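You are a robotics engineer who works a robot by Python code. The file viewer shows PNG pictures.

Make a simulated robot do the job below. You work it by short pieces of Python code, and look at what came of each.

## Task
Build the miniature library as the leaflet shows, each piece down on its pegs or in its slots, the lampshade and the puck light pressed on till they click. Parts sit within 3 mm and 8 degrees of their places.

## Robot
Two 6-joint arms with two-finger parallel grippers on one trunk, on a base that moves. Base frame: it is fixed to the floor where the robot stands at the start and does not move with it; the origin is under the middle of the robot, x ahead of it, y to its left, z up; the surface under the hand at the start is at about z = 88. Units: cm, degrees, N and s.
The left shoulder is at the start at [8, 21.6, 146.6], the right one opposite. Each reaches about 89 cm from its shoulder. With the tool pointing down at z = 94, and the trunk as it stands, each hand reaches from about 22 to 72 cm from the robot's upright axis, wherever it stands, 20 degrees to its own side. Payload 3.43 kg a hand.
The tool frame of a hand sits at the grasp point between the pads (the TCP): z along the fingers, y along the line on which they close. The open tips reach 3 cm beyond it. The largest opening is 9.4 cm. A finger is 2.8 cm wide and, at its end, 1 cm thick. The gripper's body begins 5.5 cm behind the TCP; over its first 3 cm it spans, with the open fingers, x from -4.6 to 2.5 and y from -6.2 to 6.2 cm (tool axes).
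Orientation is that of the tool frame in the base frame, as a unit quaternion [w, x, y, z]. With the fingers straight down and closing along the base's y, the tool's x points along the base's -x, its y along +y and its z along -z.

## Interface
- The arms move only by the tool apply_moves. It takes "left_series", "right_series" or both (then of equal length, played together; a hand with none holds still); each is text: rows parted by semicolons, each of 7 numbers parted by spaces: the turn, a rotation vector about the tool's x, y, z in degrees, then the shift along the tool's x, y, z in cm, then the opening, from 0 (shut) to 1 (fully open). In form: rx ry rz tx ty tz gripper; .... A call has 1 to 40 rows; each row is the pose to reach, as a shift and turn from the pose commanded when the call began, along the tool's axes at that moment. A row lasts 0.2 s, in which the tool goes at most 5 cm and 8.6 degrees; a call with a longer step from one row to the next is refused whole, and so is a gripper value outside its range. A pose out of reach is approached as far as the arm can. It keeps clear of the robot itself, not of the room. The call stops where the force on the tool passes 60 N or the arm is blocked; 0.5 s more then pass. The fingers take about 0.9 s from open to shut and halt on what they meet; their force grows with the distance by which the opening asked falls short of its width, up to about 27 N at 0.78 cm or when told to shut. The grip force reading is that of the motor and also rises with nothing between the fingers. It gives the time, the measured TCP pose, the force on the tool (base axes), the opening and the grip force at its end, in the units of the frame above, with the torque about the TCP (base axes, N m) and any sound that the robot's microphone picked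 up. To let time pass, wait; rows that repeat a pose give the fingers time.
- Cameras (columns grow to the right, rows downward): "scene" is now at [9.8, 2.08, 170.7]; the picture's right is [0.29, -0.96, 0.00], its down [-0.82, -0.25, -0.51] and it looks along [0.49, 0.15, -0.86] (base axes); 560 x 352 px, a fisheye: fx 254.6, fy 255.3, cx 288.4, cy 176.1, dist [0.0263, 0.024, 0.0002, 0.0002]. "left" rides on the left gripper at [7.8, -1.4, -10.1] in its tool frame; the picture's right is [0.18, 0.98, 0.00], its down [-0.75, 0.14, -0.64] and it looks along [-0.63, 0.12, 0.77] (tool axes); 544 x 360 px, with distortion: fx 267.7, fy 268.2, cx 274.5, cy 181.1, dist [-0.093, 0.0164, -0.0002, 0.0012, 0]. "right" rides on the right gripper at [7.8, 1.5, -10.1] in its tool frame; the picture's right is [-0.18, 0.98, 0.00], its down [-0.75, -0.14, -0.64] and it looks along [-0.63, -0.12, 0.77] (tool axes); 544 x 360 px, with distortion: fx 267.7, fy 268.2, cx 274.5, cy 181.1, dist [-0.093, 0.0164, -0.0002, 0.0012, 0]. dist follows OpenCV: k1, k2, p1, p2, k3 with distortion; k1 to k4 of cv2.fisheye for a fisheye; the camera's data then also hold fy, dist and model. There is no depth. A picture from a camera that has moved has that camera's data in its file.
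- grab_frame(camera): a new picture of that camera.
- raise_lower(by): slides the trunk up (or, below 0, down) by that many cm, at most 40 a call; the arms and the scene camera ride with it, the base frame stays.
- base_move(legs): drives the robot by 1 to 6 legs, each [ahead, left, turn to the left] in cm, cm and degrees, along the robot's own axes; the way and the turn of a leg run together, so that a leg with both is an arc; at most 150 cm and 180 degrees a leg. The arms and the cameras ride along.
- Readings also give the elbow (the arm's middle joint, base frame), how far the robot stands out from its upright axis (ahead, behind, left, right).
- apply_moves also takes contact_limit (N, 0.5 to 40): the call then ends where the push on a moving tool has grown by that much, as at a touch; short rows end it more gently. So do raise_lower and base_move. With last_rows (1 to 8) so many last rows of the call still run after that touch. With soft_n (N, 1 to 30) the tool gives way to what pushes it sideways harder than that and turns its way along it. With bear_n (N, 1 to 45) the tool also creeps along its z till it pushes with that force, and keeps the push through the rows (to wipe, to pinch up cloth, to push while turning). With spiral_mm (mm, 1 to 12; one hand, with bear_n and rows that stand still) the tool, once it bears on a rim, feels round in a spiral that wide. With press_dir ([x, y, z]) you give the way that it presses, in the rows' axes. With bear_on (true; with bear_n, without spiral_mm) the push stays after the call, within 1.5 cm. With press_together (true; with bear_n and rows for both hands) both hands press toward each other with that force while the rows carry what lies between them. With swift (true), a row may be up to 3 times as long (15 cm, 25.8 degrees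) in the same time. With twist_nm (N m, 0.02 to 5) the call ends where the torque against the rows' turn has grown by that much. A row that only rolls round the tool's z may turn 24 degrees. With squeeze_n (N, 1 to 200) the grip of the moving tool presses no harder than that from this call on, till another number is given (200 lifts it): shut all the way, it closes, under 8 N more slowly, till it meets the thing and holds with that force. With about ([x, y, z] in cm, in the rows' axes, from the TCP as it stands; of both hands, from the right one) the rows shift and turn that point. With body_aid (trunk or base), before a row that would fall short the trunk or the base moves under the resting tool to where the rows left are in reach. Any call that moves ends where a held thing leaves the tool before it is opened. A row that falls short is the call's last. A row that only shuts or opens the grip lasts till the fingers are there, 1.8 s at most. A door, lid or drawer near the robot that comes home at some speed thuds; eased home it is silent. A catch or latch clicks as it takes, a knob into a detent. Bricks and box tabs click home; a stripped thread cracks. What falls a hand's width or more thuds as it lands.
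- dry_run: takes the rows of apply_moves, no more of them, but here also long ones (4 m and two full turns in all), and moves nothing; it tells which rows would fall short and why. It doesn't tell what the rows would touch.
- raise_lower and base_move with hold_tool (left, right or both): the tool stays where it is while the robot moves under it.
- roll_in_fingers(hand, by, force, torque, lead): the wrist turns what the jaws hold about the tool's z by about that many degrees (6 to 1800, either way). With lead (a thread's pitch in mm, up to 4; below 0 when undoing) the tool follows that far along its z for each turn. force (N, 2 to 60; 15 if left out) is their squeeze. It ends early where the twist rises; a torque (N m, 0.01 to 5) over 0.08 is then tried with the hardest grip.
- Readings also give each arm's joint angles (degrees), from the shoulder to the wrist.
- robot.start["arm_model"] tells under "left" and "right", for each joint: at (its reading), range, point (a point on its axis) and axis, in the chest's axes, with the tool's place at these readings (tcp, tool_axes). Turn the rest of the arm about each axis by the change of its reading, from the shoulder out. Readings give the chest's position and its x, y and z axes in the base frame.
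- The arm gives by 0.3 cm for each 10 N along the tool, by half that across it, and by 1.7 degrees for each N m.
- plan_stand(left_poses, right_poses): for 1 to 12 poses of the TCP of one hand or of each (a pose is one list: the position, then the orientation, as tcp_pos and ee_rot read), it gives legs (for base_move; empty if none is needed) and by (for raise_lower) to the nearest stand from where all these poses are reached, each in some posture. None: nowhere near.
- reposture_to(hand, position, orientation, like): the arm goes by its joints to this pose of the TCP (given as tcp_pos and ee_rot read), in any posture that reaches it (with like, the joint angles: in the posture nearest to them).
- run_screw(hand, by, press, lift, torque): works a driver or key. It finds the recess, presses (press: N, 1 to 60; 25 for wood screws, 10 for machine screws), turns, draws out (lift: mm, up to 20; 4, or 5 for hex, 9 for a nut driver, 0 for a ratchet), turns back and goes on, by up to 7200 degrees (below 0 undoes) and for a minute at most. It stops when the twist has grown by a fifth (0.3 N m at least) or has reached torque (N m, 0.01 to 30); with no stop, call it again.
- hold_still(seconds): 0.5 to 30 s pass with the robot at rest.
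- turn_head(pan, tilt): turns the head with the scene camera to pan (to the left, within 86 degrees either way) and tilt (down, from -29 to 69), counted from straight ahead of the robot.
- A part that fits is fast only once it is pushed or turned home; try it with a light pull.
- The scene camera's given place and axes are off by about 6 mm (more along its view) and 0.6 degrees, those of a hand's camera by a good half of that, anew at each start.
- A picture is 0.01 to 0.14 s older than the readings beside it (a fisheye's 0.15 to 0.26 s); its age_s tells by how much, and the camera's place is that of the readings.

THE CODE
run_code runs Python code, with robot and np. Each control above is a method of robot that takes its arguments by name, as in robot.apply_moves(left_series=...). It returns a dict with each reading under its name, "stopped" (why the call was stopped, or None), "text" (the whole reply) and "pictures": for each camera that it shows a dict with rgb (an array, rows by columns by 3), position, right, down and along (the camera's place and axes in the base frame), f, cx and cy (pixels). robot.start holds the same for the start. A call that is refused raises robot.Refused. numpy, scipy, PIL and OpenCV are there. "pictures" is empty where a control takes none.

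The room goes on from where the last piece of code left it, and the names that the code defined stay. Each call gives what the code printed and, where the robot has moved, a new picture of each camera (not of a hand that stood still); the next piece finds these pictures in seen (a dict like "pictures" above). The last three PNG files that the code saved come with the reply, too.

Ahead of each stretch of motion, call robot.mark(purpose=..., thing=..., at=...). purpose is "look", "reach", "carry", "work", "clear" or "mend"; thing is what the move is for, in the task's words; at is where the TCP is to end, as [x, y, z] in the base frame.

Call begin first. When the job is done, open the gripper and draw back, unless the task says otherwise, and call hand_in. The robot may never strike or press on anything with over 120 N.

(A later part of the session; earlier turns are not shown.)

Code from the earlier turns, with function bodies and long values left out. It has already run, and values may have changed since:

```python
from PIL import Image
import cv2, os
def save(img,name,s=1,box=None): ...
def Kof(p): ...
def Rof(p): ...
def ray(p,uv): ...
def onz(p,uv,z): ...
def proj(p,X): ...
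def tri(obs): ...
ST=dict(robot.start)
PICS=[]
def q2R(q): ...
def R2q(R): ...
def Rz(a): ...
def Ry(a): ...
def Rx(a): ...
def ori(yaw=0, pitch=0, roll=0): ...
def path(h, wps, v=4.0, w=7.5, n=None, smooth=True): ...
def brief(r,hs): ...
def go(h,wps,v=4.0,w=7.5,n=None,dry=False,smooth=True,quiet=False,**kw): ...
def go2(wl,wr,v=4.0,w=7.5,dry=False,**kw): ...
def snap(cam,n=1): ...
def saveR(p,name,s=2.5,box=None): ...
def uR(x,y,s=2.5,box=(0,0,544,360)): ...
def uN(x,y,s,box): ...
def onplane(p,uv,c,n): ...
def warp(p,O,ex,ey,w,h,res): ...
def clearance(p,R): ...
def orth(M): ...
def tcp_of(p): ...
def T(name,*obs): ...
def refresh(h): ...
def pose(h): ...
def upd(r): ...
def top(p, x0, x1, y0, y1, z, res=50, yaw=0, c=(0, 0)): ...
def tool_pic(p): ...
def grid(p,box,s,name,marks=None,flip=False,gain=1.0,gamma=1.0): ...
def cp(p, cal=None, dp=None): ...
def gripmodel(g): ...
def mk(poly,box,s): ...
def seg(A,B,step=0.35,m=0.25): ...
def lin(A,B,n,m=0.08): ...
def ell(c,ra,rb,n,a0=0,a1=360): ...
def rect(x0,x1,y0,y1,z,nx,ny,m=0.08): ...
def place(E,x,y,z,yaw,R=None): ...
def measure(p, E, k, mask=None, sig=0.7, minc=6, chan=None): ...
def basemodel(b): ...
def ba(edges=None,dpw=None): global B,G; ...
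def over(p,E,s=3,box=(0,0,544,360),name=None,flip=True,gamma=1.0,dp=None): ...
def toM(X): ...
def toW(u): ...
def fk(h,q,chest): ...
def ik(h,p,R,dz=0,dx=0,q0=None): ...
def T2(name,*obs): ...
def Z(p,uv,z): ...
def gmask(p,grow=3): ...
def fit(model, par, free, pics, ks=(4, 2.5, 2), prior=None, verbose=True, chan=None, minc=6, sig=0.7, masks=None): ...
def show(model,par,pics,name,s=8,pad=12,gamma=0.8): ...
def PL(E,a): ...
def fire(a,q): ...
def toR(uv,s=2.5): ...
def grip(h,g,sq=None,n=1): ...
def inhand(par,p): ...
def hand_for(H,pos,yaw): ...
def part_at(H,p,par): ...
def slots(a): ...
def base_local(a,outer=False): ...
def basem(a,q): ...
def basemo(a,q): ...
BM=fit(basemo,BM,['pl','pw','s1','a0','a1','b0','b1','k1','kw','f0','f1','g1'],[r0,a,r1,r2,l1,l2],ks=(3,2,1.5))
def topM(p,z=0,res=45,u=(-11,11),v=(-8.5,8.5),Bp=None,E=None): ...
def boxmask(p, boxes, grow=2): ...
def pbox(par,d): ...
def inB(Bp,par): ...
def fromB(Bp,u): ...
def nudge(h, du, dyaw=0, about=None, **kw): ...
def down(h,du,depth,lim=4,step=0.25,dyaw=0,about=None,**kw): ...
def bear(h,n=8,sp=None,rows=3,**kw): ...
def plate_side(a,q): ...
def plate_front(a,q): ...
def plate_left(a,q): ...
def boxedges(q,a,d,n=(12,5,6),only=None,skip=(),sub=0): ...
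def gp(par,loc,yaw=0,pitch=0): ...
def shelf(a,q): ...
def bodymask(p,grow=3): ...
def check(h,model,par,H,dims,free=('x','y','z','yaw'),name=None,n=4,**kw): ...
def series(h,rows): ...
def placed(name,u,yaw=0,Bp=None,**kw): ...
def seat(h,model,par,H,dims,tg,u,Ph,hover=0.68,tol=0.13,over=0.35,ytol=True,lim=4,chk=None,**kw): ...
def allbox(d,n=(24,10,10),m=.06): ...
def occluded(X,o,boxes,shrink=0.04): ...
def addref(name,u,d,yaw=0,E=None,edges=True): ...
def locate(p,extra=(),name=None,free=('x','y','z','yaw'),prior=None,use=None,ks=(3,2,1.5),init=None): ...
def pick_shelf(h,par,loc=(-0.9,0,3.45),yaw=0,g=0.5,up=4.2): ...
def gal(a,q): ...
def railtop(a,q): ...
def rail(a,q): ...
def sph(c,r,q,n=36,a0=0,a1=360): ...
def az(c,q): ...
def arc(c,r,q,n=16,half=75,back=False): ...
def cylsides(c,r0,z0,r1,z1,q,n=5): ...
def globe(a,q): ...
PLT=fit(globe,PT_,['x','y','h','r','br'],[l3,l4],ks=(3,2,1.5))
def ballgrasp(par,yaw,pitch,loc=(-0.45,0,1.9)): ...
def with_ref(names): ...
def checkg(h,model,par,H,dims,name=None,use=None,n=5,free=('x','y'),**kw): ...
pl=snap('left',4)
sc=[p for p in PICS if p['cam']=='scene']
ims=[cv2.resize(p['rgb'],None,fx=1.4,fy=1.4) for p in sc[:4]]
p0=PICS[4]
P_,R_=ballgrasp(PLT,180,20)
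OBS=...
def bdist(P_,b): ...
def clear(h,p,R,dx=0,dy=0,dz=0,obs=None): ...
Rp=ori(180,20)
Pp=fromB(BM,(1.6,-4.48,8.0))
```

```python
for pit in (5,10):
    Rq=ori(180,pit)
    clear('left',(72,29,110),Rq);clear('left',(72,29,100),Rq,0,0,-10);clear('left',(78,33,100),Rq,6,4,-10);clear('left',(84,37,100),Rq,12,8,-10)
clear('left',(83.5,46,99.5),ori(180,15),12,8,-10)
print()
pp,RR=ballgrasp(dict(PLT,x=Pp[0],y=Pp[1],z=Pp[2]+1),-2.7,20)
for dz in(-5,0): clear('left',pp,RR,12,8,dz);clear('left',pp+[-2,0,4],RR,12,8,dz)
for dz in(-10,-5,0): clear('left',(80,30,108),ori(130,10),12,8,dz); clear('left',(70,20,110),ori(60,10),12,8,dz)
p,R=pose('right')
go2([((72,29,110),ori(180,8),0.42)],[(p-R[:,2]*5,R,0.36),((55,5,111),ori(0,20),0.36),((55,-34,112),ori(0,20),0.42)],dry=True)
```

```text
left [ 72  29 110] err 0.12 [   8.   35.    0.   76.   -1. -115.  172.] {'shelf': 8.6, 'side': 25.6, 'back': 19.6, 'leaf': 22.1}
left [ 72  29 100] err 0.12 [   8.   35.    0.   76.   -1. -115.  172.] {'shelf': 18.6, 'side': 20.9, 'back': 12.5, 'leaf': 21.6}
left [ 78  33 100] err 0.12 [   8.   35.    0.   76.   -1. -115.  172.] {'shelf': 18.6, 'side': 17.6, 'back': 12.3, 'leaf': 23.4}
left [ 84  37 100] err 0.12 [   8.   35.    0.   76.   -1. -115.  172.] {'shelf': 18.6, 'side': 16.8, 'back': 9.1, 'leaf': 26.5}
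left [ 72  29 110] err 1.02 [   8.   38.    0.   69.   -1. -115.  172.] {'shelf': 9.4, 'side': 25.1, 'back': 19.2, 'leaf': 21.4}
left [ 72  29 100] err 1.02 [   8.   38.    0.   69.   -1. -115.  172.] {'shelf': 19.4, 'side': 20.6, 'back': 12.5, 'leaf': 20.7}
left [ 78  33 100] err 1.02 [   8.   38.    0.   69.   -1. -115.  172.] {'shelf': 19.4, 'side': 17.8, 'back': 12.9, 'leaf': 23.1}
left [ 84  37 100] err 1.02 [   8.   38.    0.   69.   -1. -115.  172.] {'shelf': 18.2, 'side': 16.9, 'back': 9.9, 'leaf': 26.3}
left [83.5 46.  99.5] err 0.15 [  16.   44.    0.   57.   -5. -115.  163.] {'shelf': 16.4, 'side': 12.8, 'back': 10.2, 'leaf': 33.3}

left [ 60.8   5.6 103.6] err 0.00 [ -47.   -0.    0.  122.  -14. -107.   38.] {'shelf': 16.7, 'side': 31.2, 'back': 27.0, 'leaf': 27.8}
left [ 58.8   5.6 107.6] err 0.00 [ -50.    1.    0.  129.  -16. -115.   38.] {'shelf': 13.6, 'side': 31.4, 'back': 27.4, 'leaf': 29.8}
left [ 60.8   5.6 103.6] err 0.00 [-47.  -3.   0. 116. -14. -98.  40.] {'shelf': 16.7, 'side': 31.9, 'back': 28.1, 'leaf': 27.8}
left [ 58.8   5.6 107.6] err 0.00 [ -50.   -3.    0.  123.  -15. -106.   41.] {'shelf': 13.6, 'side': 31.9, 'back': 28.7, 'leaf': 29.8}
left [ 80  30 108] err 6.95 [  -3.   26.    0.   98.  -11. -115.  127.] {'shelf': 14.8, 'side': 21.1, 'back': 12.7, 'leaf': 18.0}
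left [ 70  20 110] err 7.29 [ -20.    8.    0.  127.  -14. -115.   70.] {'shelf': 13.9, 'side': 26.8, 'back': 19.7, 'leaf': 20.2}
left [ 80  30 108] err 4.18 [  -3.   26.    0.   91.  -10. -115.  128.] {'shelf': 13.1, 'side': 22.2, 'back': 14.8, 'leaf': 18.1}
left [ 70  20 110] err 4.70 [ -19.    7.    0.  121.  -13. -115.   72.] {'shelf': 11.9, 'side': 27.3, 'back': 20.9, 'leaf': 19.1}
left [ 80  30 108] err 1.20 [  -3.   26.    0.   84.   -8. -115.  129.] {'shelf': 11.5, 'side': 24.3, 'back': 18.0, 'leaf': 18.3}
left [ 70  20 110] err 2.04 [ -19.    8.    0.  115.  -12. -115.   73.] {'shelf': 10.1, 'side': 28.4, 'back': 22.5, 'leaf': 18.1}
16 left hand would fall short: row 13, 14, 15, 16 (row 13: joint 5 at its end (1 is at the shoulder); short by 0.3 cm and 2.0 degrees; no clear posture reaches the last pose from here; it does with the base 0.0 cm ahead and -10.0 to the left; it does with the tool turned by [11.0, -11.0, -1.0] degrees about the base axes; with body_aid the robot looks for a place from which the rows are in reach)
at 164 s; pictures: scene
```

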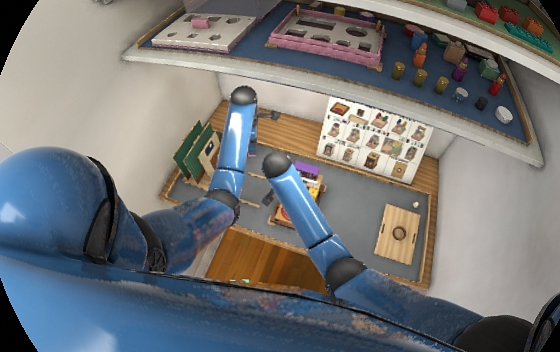

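```python
p,R=pose('right')
robot.mark(purpose='clear',thing='globe',at=[55,-34,112])
grip('right',0.36)
wl=[((72,29,110),ori(175,3),0.42)];wr=[(p-R[:,2]*5,R,0.36),((55,5,111),ori(0,20),0.36),((55,-34,112),ori(0,20),0.42)]
r=go2(wl,wr,dry=True)
if 'every row' in r['text']: go2(wl,wr)
addref('globe',(1.6,4.47,8.0),(-1.1,1.1,-1.1,1.1,0,3.2),edges=False)
s=snap('scene',3);save(s,'a.png',2.5)
r30=snap('right',4);saveR(r30,'b.png',2.5)
l30=snap('left',4);saveR(l30,'c.png',2.5)
```

```text
right p [ 61.14  14.61 102.38] yaw/roll/pitch [-2.89 -0.15 20.47] F [-0.4, 0.2, 0.6] T [0.01, -0.01, -0.01] w 3.38 gf 0.0
  t 164.4 stopped: None ["right joints allow a turn about the tool's z of: [120.0, -220.0]"]
16 every row is in reach
left p [ 72.01  28.9  109.88] yaw/roll/pitch [174.87   0.11   3.1 ] F [0.3, 0.5, 0.6] T [0.02, -0.02, -0.01] w 3.94 gf 0.0
right p [ 55.25 -33.98 111.9 ] yaw/roll/pitch [-0.17 -0.01 20.17] F [-0.2, -0.7, 0.3] T [0.02, -0.02, 0.01] w 3.89 gf 0.0
  t 168.2 stopped: None ["left joints allow a turn about the tool's z of: [340.0, 0.0]", "right joints allow a turn about the tool's z of: [190.0, -150.0]"]
at 168 s; pictures: scene, right, left, a.png, b.png, c.png
```

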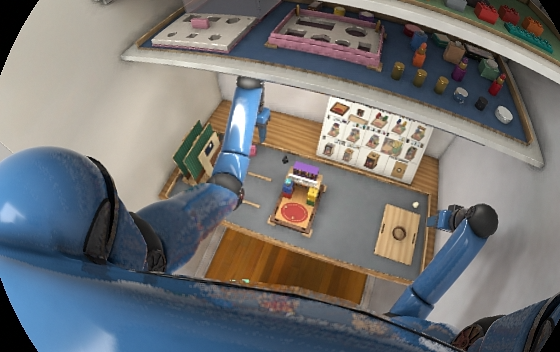

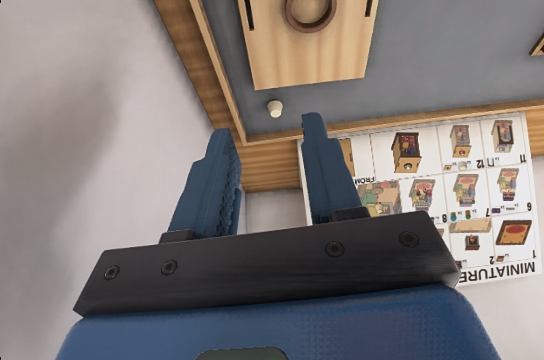

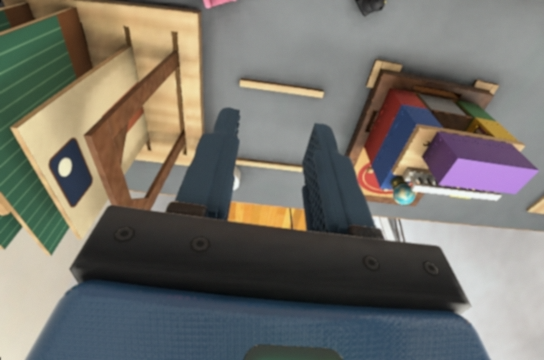

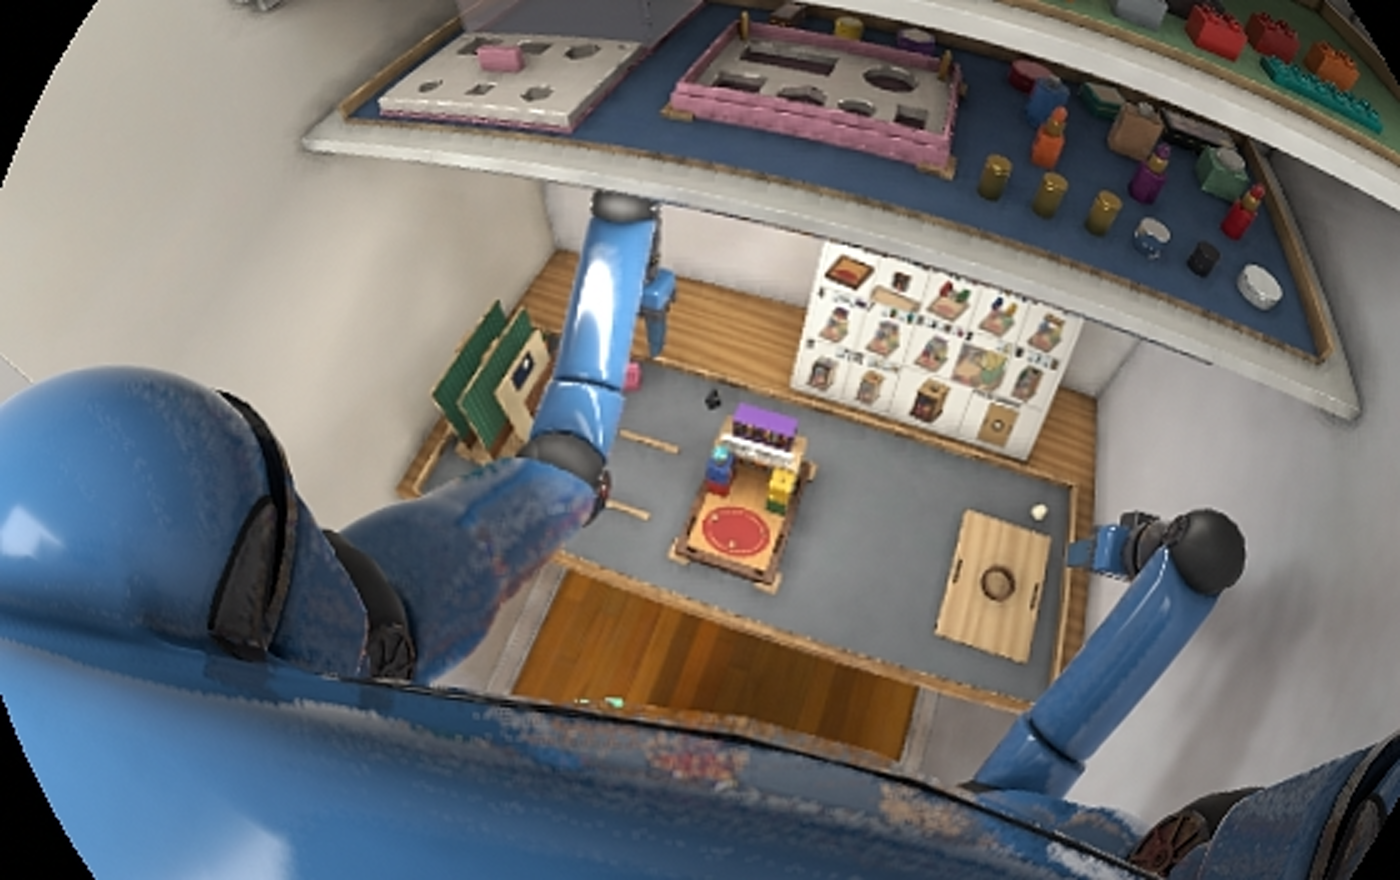

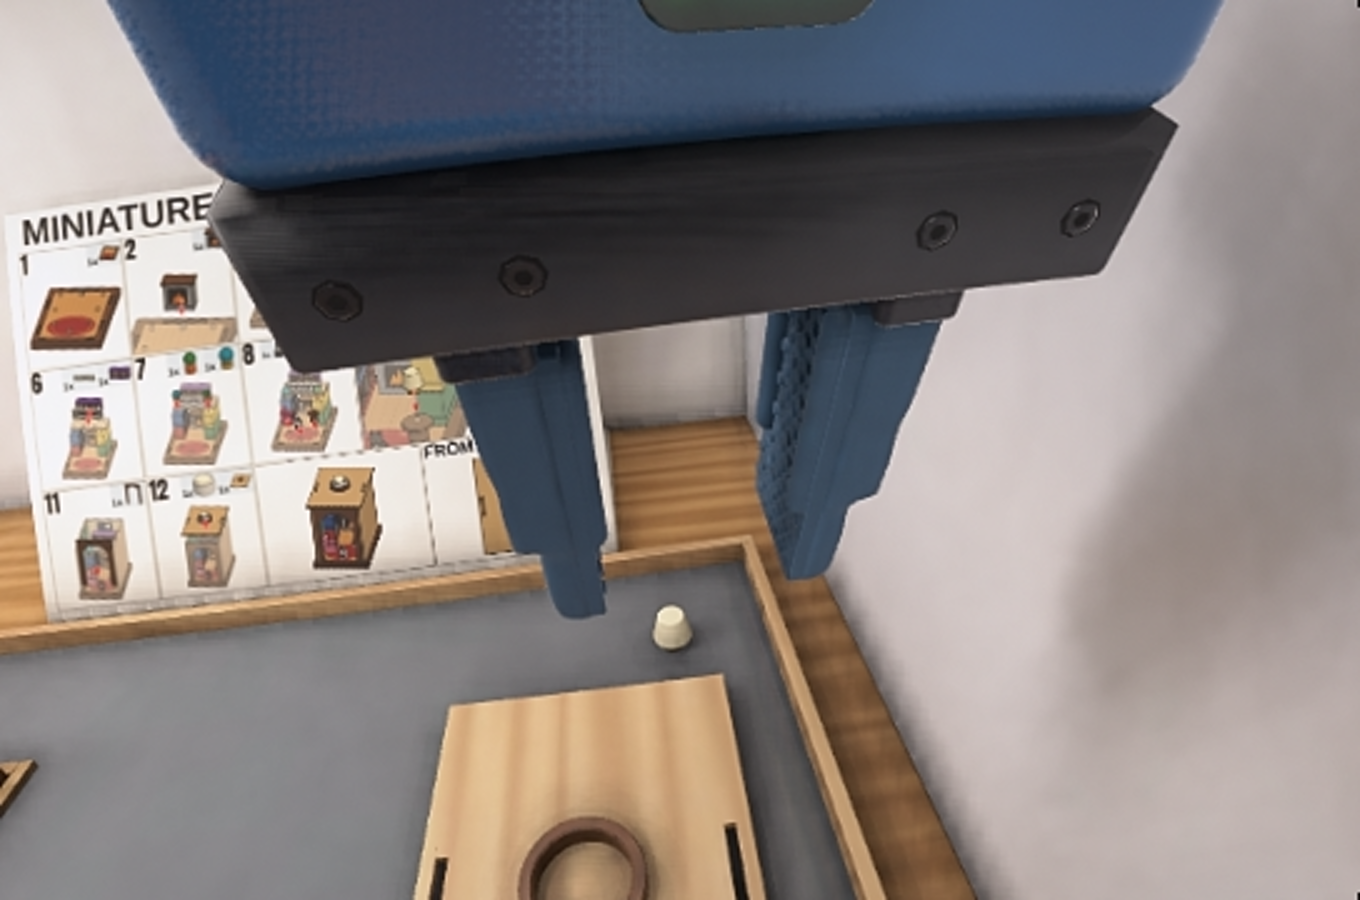

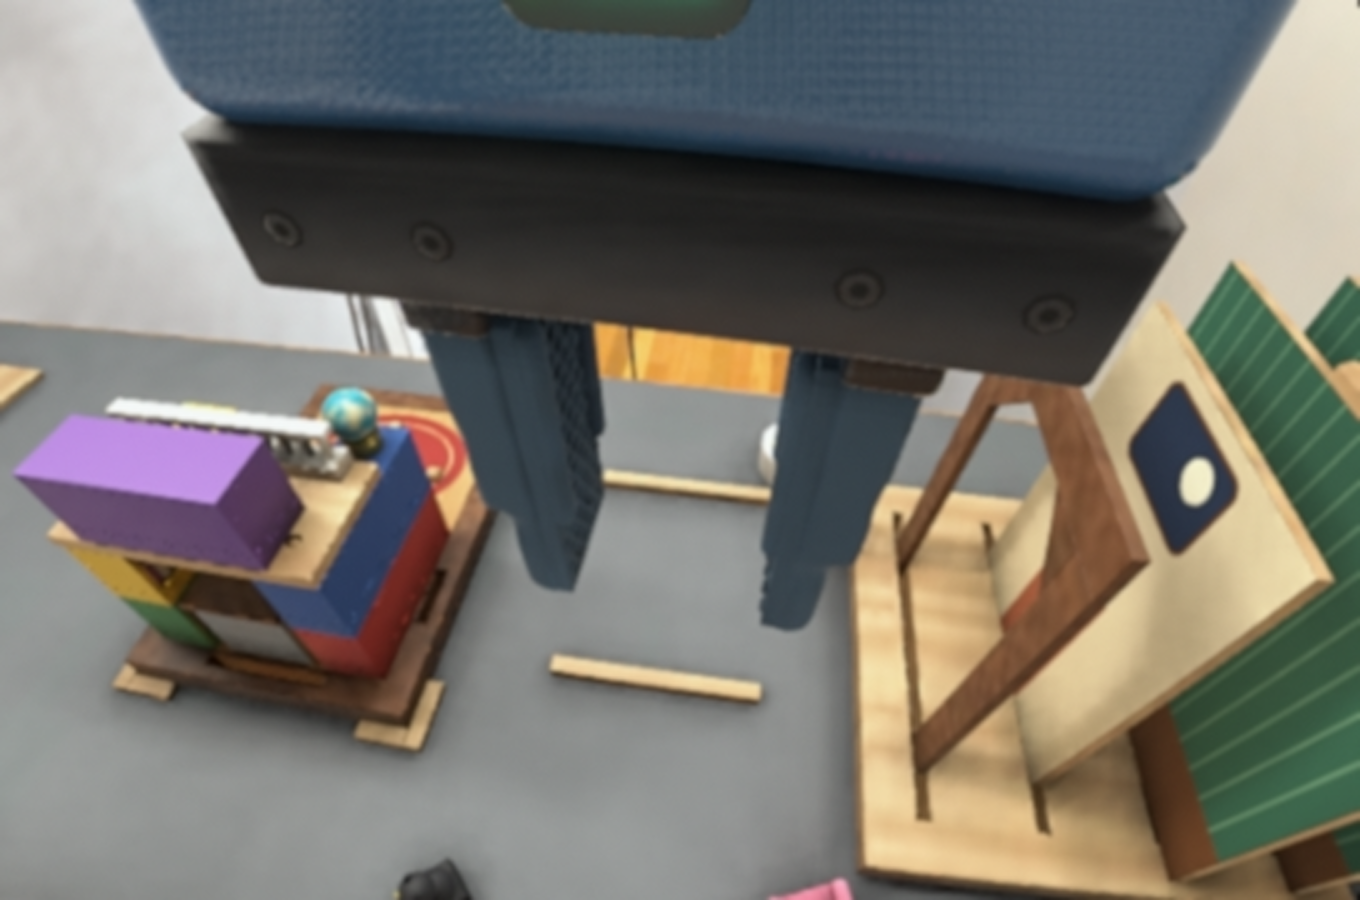

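```python
robot.mark(purpose='reach',thing='plant',at=[84,37,100])
r=upd(robot.raise_lower(by=-10));brief(r,['left','right'])
print(ST['left_elbow'],ST['right_elbow'])
r=upd(robot.base_move(legs=[[12,8,0]]));brief(r,['left','right']);print(ST['robot x, y, heading'],ST['chest position'],ST['left_elbow'])
s=snap('scene',3);save(s,'a.png',2.5)
r31=snap('right',4);saveR(r31,'b.png',2.5)
l31=snap('left',5);saveR(l31,'c.png',2.5)
```

```text
left p [71.89 28.93 99.9 ] yaw/roll/pitch [174.74   0.03   3.08] F [-0.5, 0.5, 1.2] T [-0.01, -0.03, -0.01] w 3.94 gf 0.0
right p [ 55.35 -34.03 101.89] yaw/roll/pitch [-0.2   0.   20.12] F [0.7, 0.0, -0.4] T [0.0, 0.01, -0.02] w 3.89 gf 0.1
  t 170.0 stopped: None []
[42.17, 24.64, 112.51] [23.25, -23.14, 104.52]
left p [83.82 36.72 99.73] yaw/roll/pitch [174.67   0.14   3.11] F [-0.6, 1.1, 0.5] T [-0.03, 0.02, -0.01] w 3.94 gf 0.1
right p [ 66.94 -25.98 101.87] yaw/roll/pitch [-0.3   0.01 20.11] F [-0.5, 0.6, 0.2] T [-0.01, -0.01, 0.0] w 3.89 gf 0.1
  t 172.2 stopped: None []
[22.76, 8.07, -0.1] [23.49, 8.04, 140.67] [54.35, 32.57, 112.58]
at 172 s; pictures: scene, right, left, a.png, b.png, c.png
```

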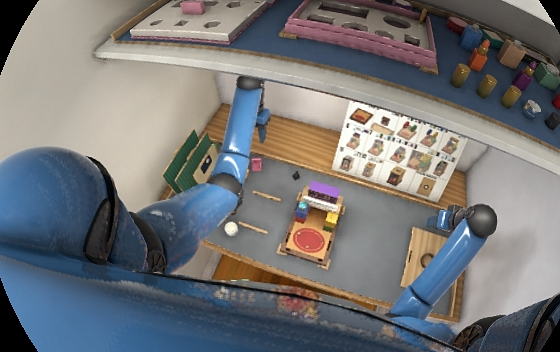

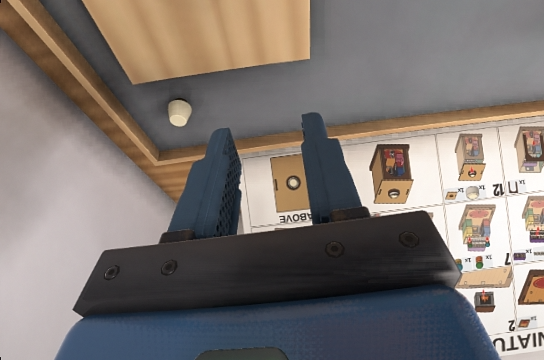

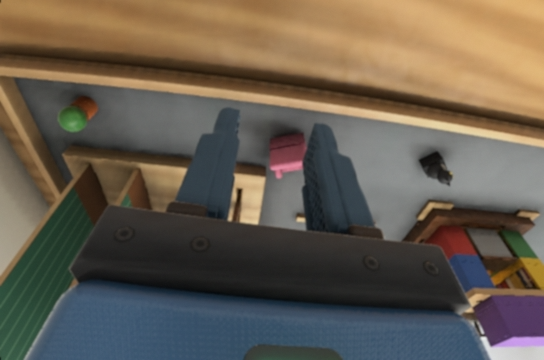

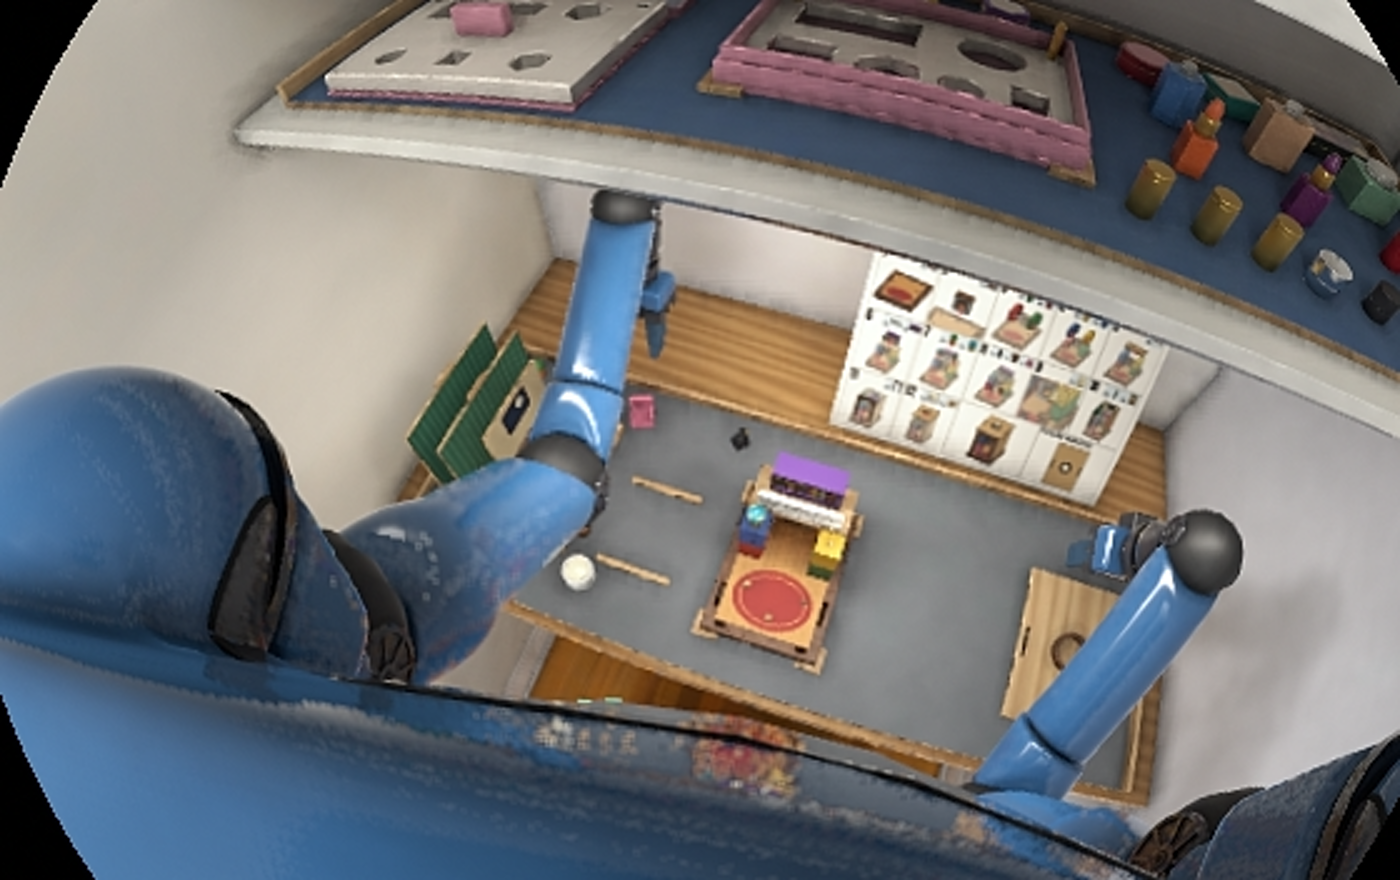

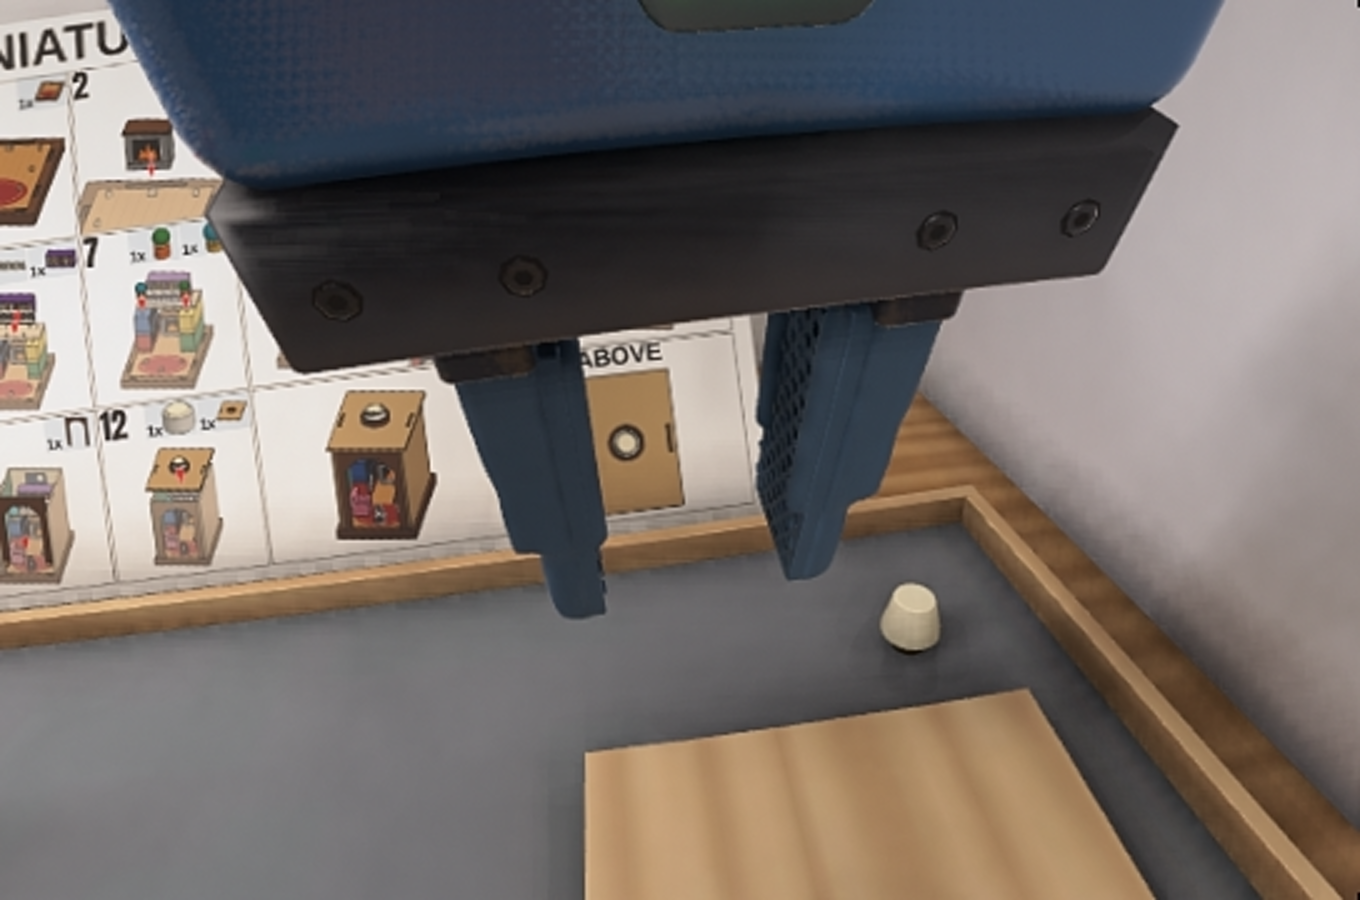

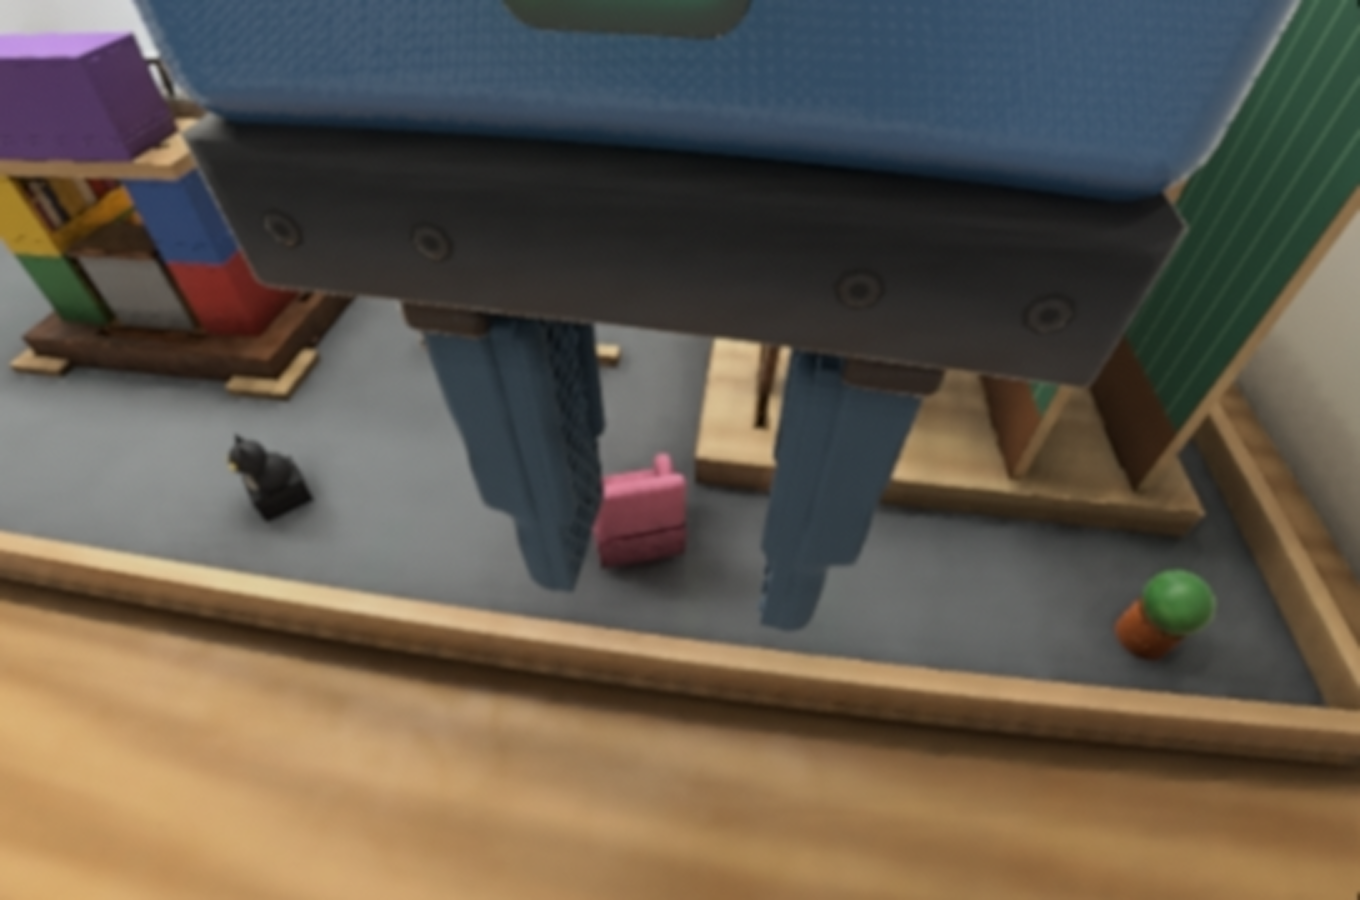

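```python
r=robot.grab_frame(camera='left');print(r['text'])
print(tcp_of(l31),pose('left'))
P1=fit(globe,PLT,['x','y'],[l31],ks=(8,4,2));P1=fit(globe,P1,['x','y','h','r','br'],[l31],ks=(2,1.5),prior={'h':.2})
show(globe,P1,[l31],'a.png',s=10)
print(Z(l31,uR(1200,700,2.5),90.5),Z(l31,uR(700,635,2.5),90.5),Z(l31,uR(1360,757,2.5),90.5))
```

```text
taken
(array([83.82, 36.72, 99.73]), array([[ 0.99, -0.09, -0.05],
       [-0.09, -1.  ,  0.  ],
       [-0.05,  0.  , -1.  ]])) (array([83.82, 36.72, 99.73]), array([[ 0.99, -0.09, -0.05],
       [-0.09, -1.  ,  0.  ],
       [-0.05,  0.  , -1.  ]]))
x=80.19(0.01) y=53.06(0.01) | rms [(52, 0.3)]
x=80.20(0.04) y=53.06(0.05) h=2.41(0.06) r=1.04(0.01) br=0.89(0.04) | rms [(47, 0.16)]
[83.27 52.89 90.5 ] [82.24 37.42 90.5 ] [84.83 57.35 90.5 ]
at 172 s; pictures: a.png
```

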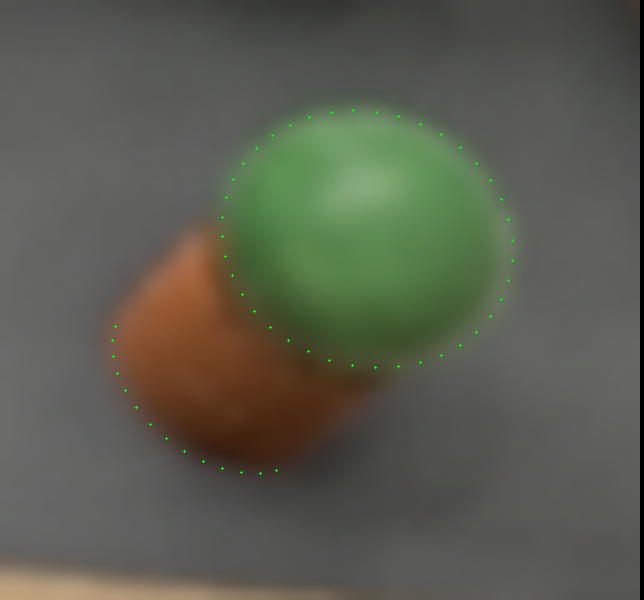

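```python
PLT=dict(P1)
Pg,Rg=ballgrasp(PLT,180,20)
robot.mark(purpose='reach',thing='plant',at=Pg.round(1).tolist())
w=[((83.6,46,99.3),ori(179,13),0.42),(Pg-Rg[:,2]*5,Rg,0.42)]
r=go('left',w,v=3,dry=True)
if 'every row' in r['text']: go('left',w,v=3)
print(ST['left_elbow'])
l32=snap('left',5)
P2=fit(globe,PLT,['x','y'],[l32],ks=(6,3,2));P2=fit(globe,P2,['x','y','h','r','br'],[l32],ks=(2,1.5),prior={'h':.1})
show(globe,P2,[l32],'a.png',s=8,pad=30);print(inhand(P2,l32)[0])
```

```text
7 every row is in reach
left p [82.67 53.02 97.79] yaw/roll/pitch [-179.97    0.02   20.12] F [0.1, 1.0, -0.1] T [0.01, 0.01, -0.02] w 3.94 gf 0.1
  t 174.0 stopped: None ["left joints allow a turn about the tool's z of: [330.0, -10.0]"]
[60.33, 41.18, 122.23]
x=79.99(0.01) y=53.32(0.01) | rms [(53, 0.57)]
x=80.01(0.04) y=53.34(0.01) h=2.44(0.05) r=1.05(0.01) br=0.88(0.03) | rms [(49, 0.34)]
[ 0.62 -0.33  9.43]
at 174 s; pictures: scene, left, a.png
```

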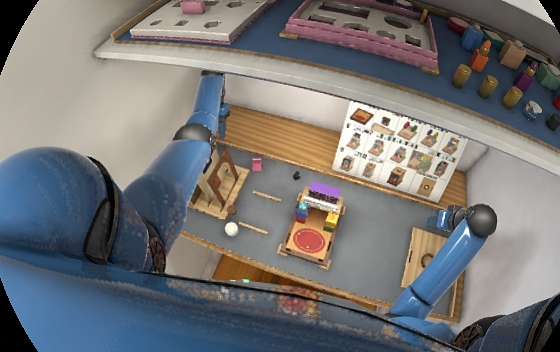

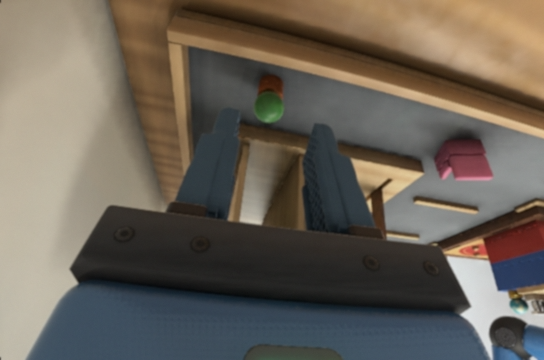

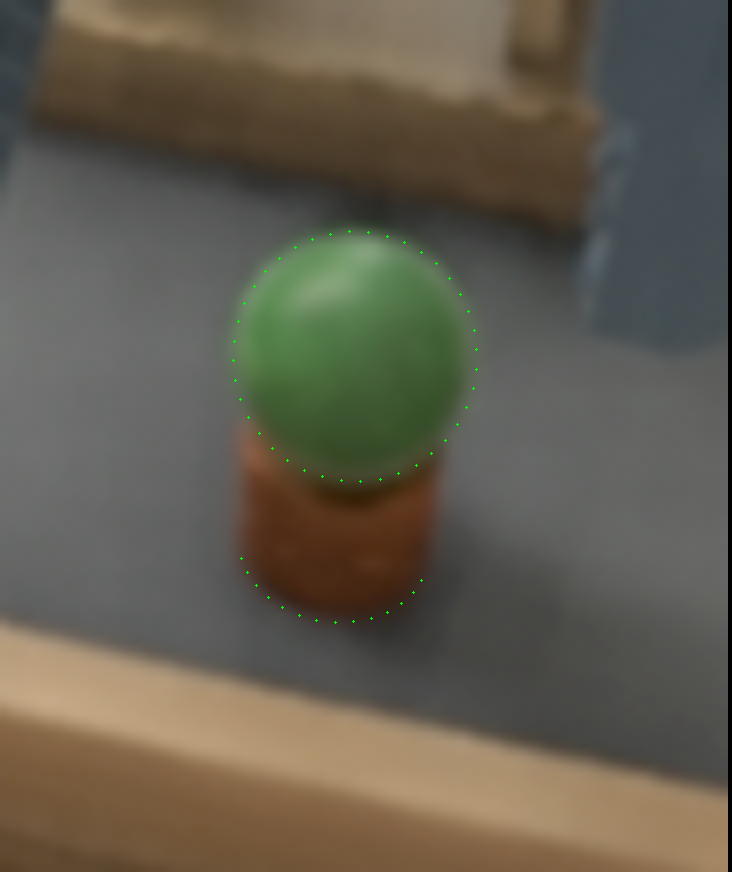

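```python
PLT=dict(P2)
Pg,Rg=ballgrasp(PLT,180,20)
robot.mark(purpose='reach',thing='plant',at=Pg.round(1).tolist())
go('left',[(Pg-Rg[:,2]*2.5,Rg,0.38),(Pg,Rg,0.38)],v=2)
print(ST['left_elbow'])
l33=snap('left',5)
P3=fit(globe,PLT,['x','y'],[l33],ks=(4,2,1.5),masks=[gmask(l33,1)])
show(globe,P3,[l33],'a.png',s=8,pad=30);Hh=inhand(P3,l33);print(Hh[0],Hh[0]+Hh[1]@[0,0,P3['h']])
```

```text
left p [81.17 53.26 92.79] yaw/roll/pitch [-179.88   -0.15   19.93] F [-0.3, 0.3, -0.4] T [0.0, -0.02, 0.0] w 3.75 gf 0.0
  t 175.5 stopped: None ["left joints allow a turn about the tool's z of: [330.0, -10.0]"]
[60.18, 41.36, 122.04]
x=80.06(0.01) y=53.14(0.01) | rms [(47, 0.5)]
[0.35 0.13 4.2 ] [-0.48  0.12  1.91]
at 175 s; pictures: scene, left, a.png
```

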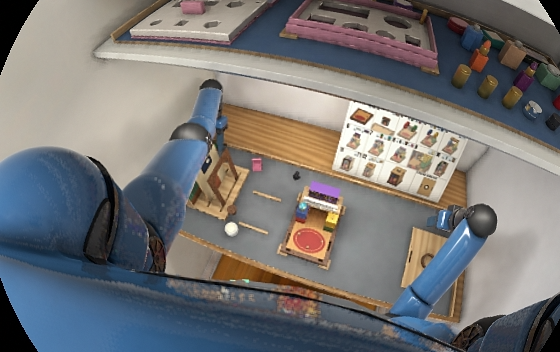

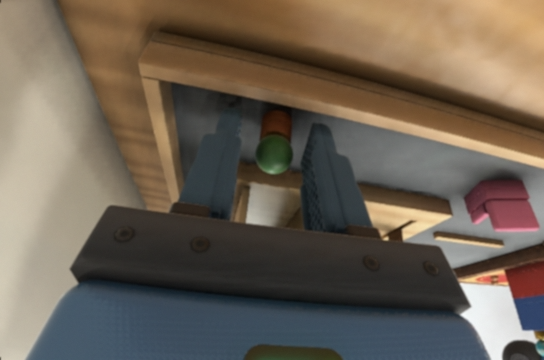

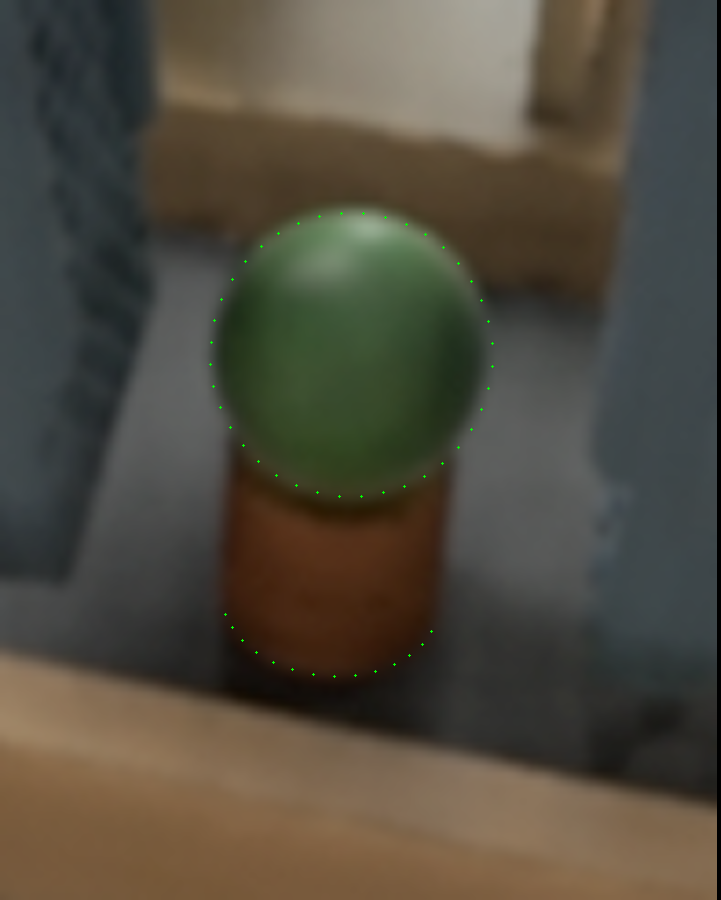

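```python
robot.mark(purpose='reach',thing='plant',at=pose('left')[0].round(1).tolist())
grip('left',0,10)
l34=snap('left',5)
P4=fit(globe,P3,['x','y'],[l34],ks=(3,2,1.5),masks=[gmask(l34,1)])
show(globe,P4,[l34],'a.png',s=8,pad=30);Hp=inhand(P4,l34);print(Hp[0],Hp[0]+Hp[1]@[0,0,P4['h']])
def lean(a,yaw,az=0): return Rz(az)@Ry(-a)@Rz(-az)@ori(yaw,0)
for pp,RR,dz in [((83,53,97.6),ori(180,20),0),((84,44,99),ori(175,9),0),((82,33,98.5),ori(140,0),0),((82,33,108.5),ori(140,0),10),((72,24,108.5),lean(8,90),10),((63,14,108.5),lean(15,35),10),((59.5,5.7,105.5),ori(-2.7,20),10)]: clear('left',pp,RR,0,0,dz)
```

```text
left p [81.06 53.31 92.86] yaw/roll/pitch [-180.     -0.19   20.16] F [0.5, 0.8, 1.5] T [0.02, -0.01, 0.0] w 1.97 gf 7.8
  t 178.1 stopped: None ["left joints allow a turn about the tool's z of: [330.0, -10.0]"]
x=80.12(0.02) y=53.12(0.03) | rms [(17, 0.7)]
[0.55 0.21 4.21] [-0.29  0.2   1.92]
left [83.  53.  97.6] err 0.00 [  22.   56.    0.   29.   -8. -103.  158.] {'shelf': 11.9, 'side': 12.7, 'back': 13.9, 'leaf': 37.7}
left [84 44 99] err 0.00 [  14.   40.    0.   64.   -3. -112.  160.] {'shelf': 17.8, 'side': 13.3, 'back': 9.1, 'leaf': 31.9}
left [82.  33.  98.5] err 0.00 [   4.   28.    0.   85.    0. -112.  136.] {'shelf': 20.0, 'side': 18.1, 'back': 9.7, 'leaf': 23.1}
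left [ 82.   33.  108.5] err 0.00 [   4.   28.    0.   85.    0. -112.  136.] {'shelf': 10.0, 'side': 22.7, 'back': 17.1, 'leaf': 23.2}
left [ 72.   24.  108.5] err 0.00 [  -8.    9.    0.  112.   -1. -113.   98.] {'shelf': 10.2, 'side': 26.1, 'back': 20.1, 'leaf': 19.8}
left [ 63.   14.  108.5] err 0.00 [ -30.   -3.    0.  125.   -8. -109.   62.] {'shelf': 10.7, 'side': 31.2, 'back': 26.4, 'leaf': 24.9}
left [ 59.5   5.7 105.5] err 0.00 [ -48.   -4.    0.  119.  -14. -101.   40.] {'shelf': 15.3, 'side': 32.3, 'back': 28.8, 'leaf': 29.1}
at 178 s; pictures: scene, left, a.png
```

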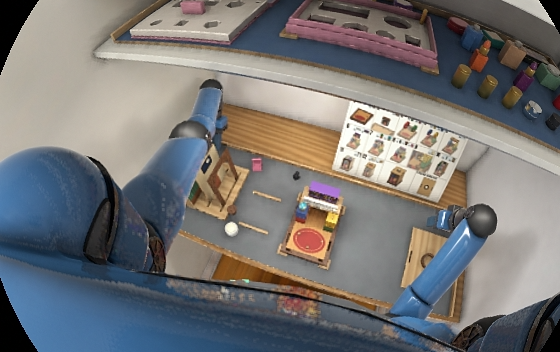

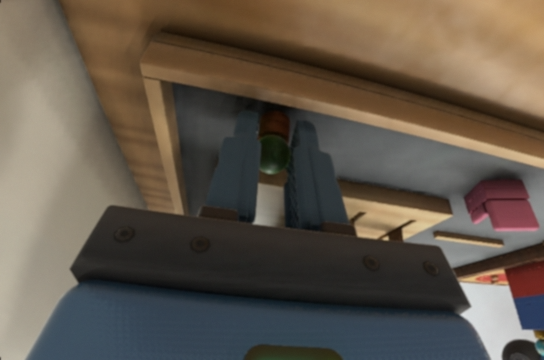

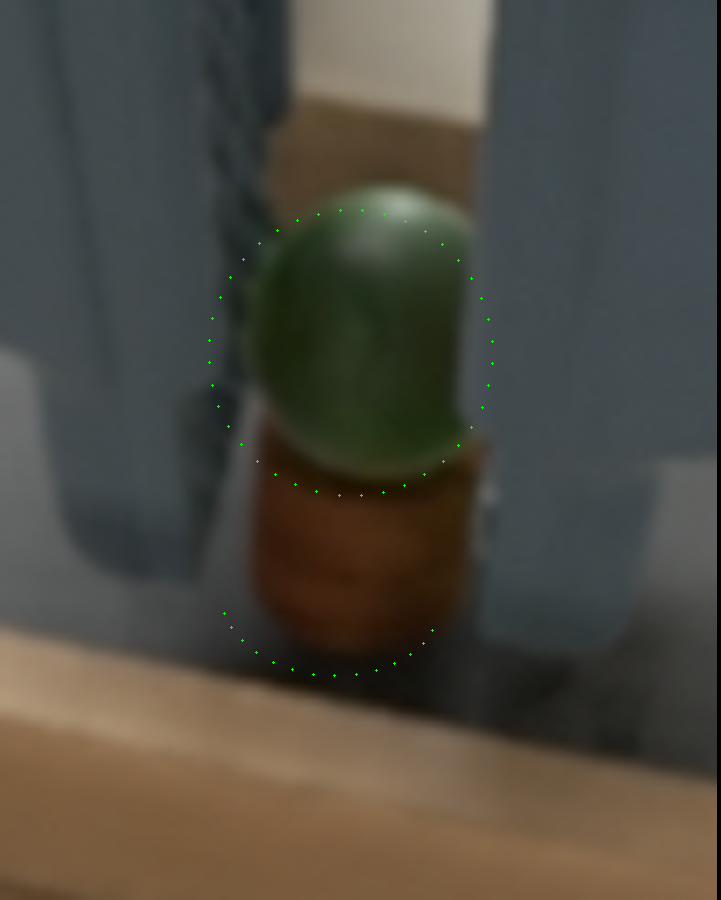

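```python
P4=part_at((Hh[0]*[1,0,1],Hh[1]),l34,P3);P4['rx']=P4['ry']=0
P4=fit(globe,P4,['x','y'],[l34],ks=(2,1.5),masks=[gmask(l34,1)])
show(globe,P4,[l34],'a.png',s=8,pad=30);Hp=inhand(P4,l34);print(Hp[0],Hp[0]+Hp[1]@[0,0,P4['h']])
robot.mark(purpose='carry',thing='plant',at=[59.5,5.7,105.5])
p,R=pose('left')
w=[(p+[0.3,0,2],R),((83,53,97.6),ori(180,20)),((84,44,99),ori(175,8)),((82,32,98.5),ori(140,0))]
r=go('left',w,dry=True)
if 'every row' in r['text']: go('left',w)
l35=snap('left',5);saveR(l35,'b.png',2.5)
```

```text
x=79.93(0.02) y=53.34(0.02) | rms [(25, 0.59)]
[ 0.34 -0.02  4.2 ] [-0.5  -0.02  1.92]
10 every row is in reach
left p [82.1  32.2  98.32] yaw/roll/pitch [139.72  -0.21  -0.29] F [-0.1, -0.4, -0.6] T [0.0, -0.01, -0.02] w 1.97 gf 7.8
  t 180.6 stopped: None ["left joints allow a turn about the tool's z of: [300.0, -30.0]"]
at 181 s; pictures: scene, left, a.png, b.png
```

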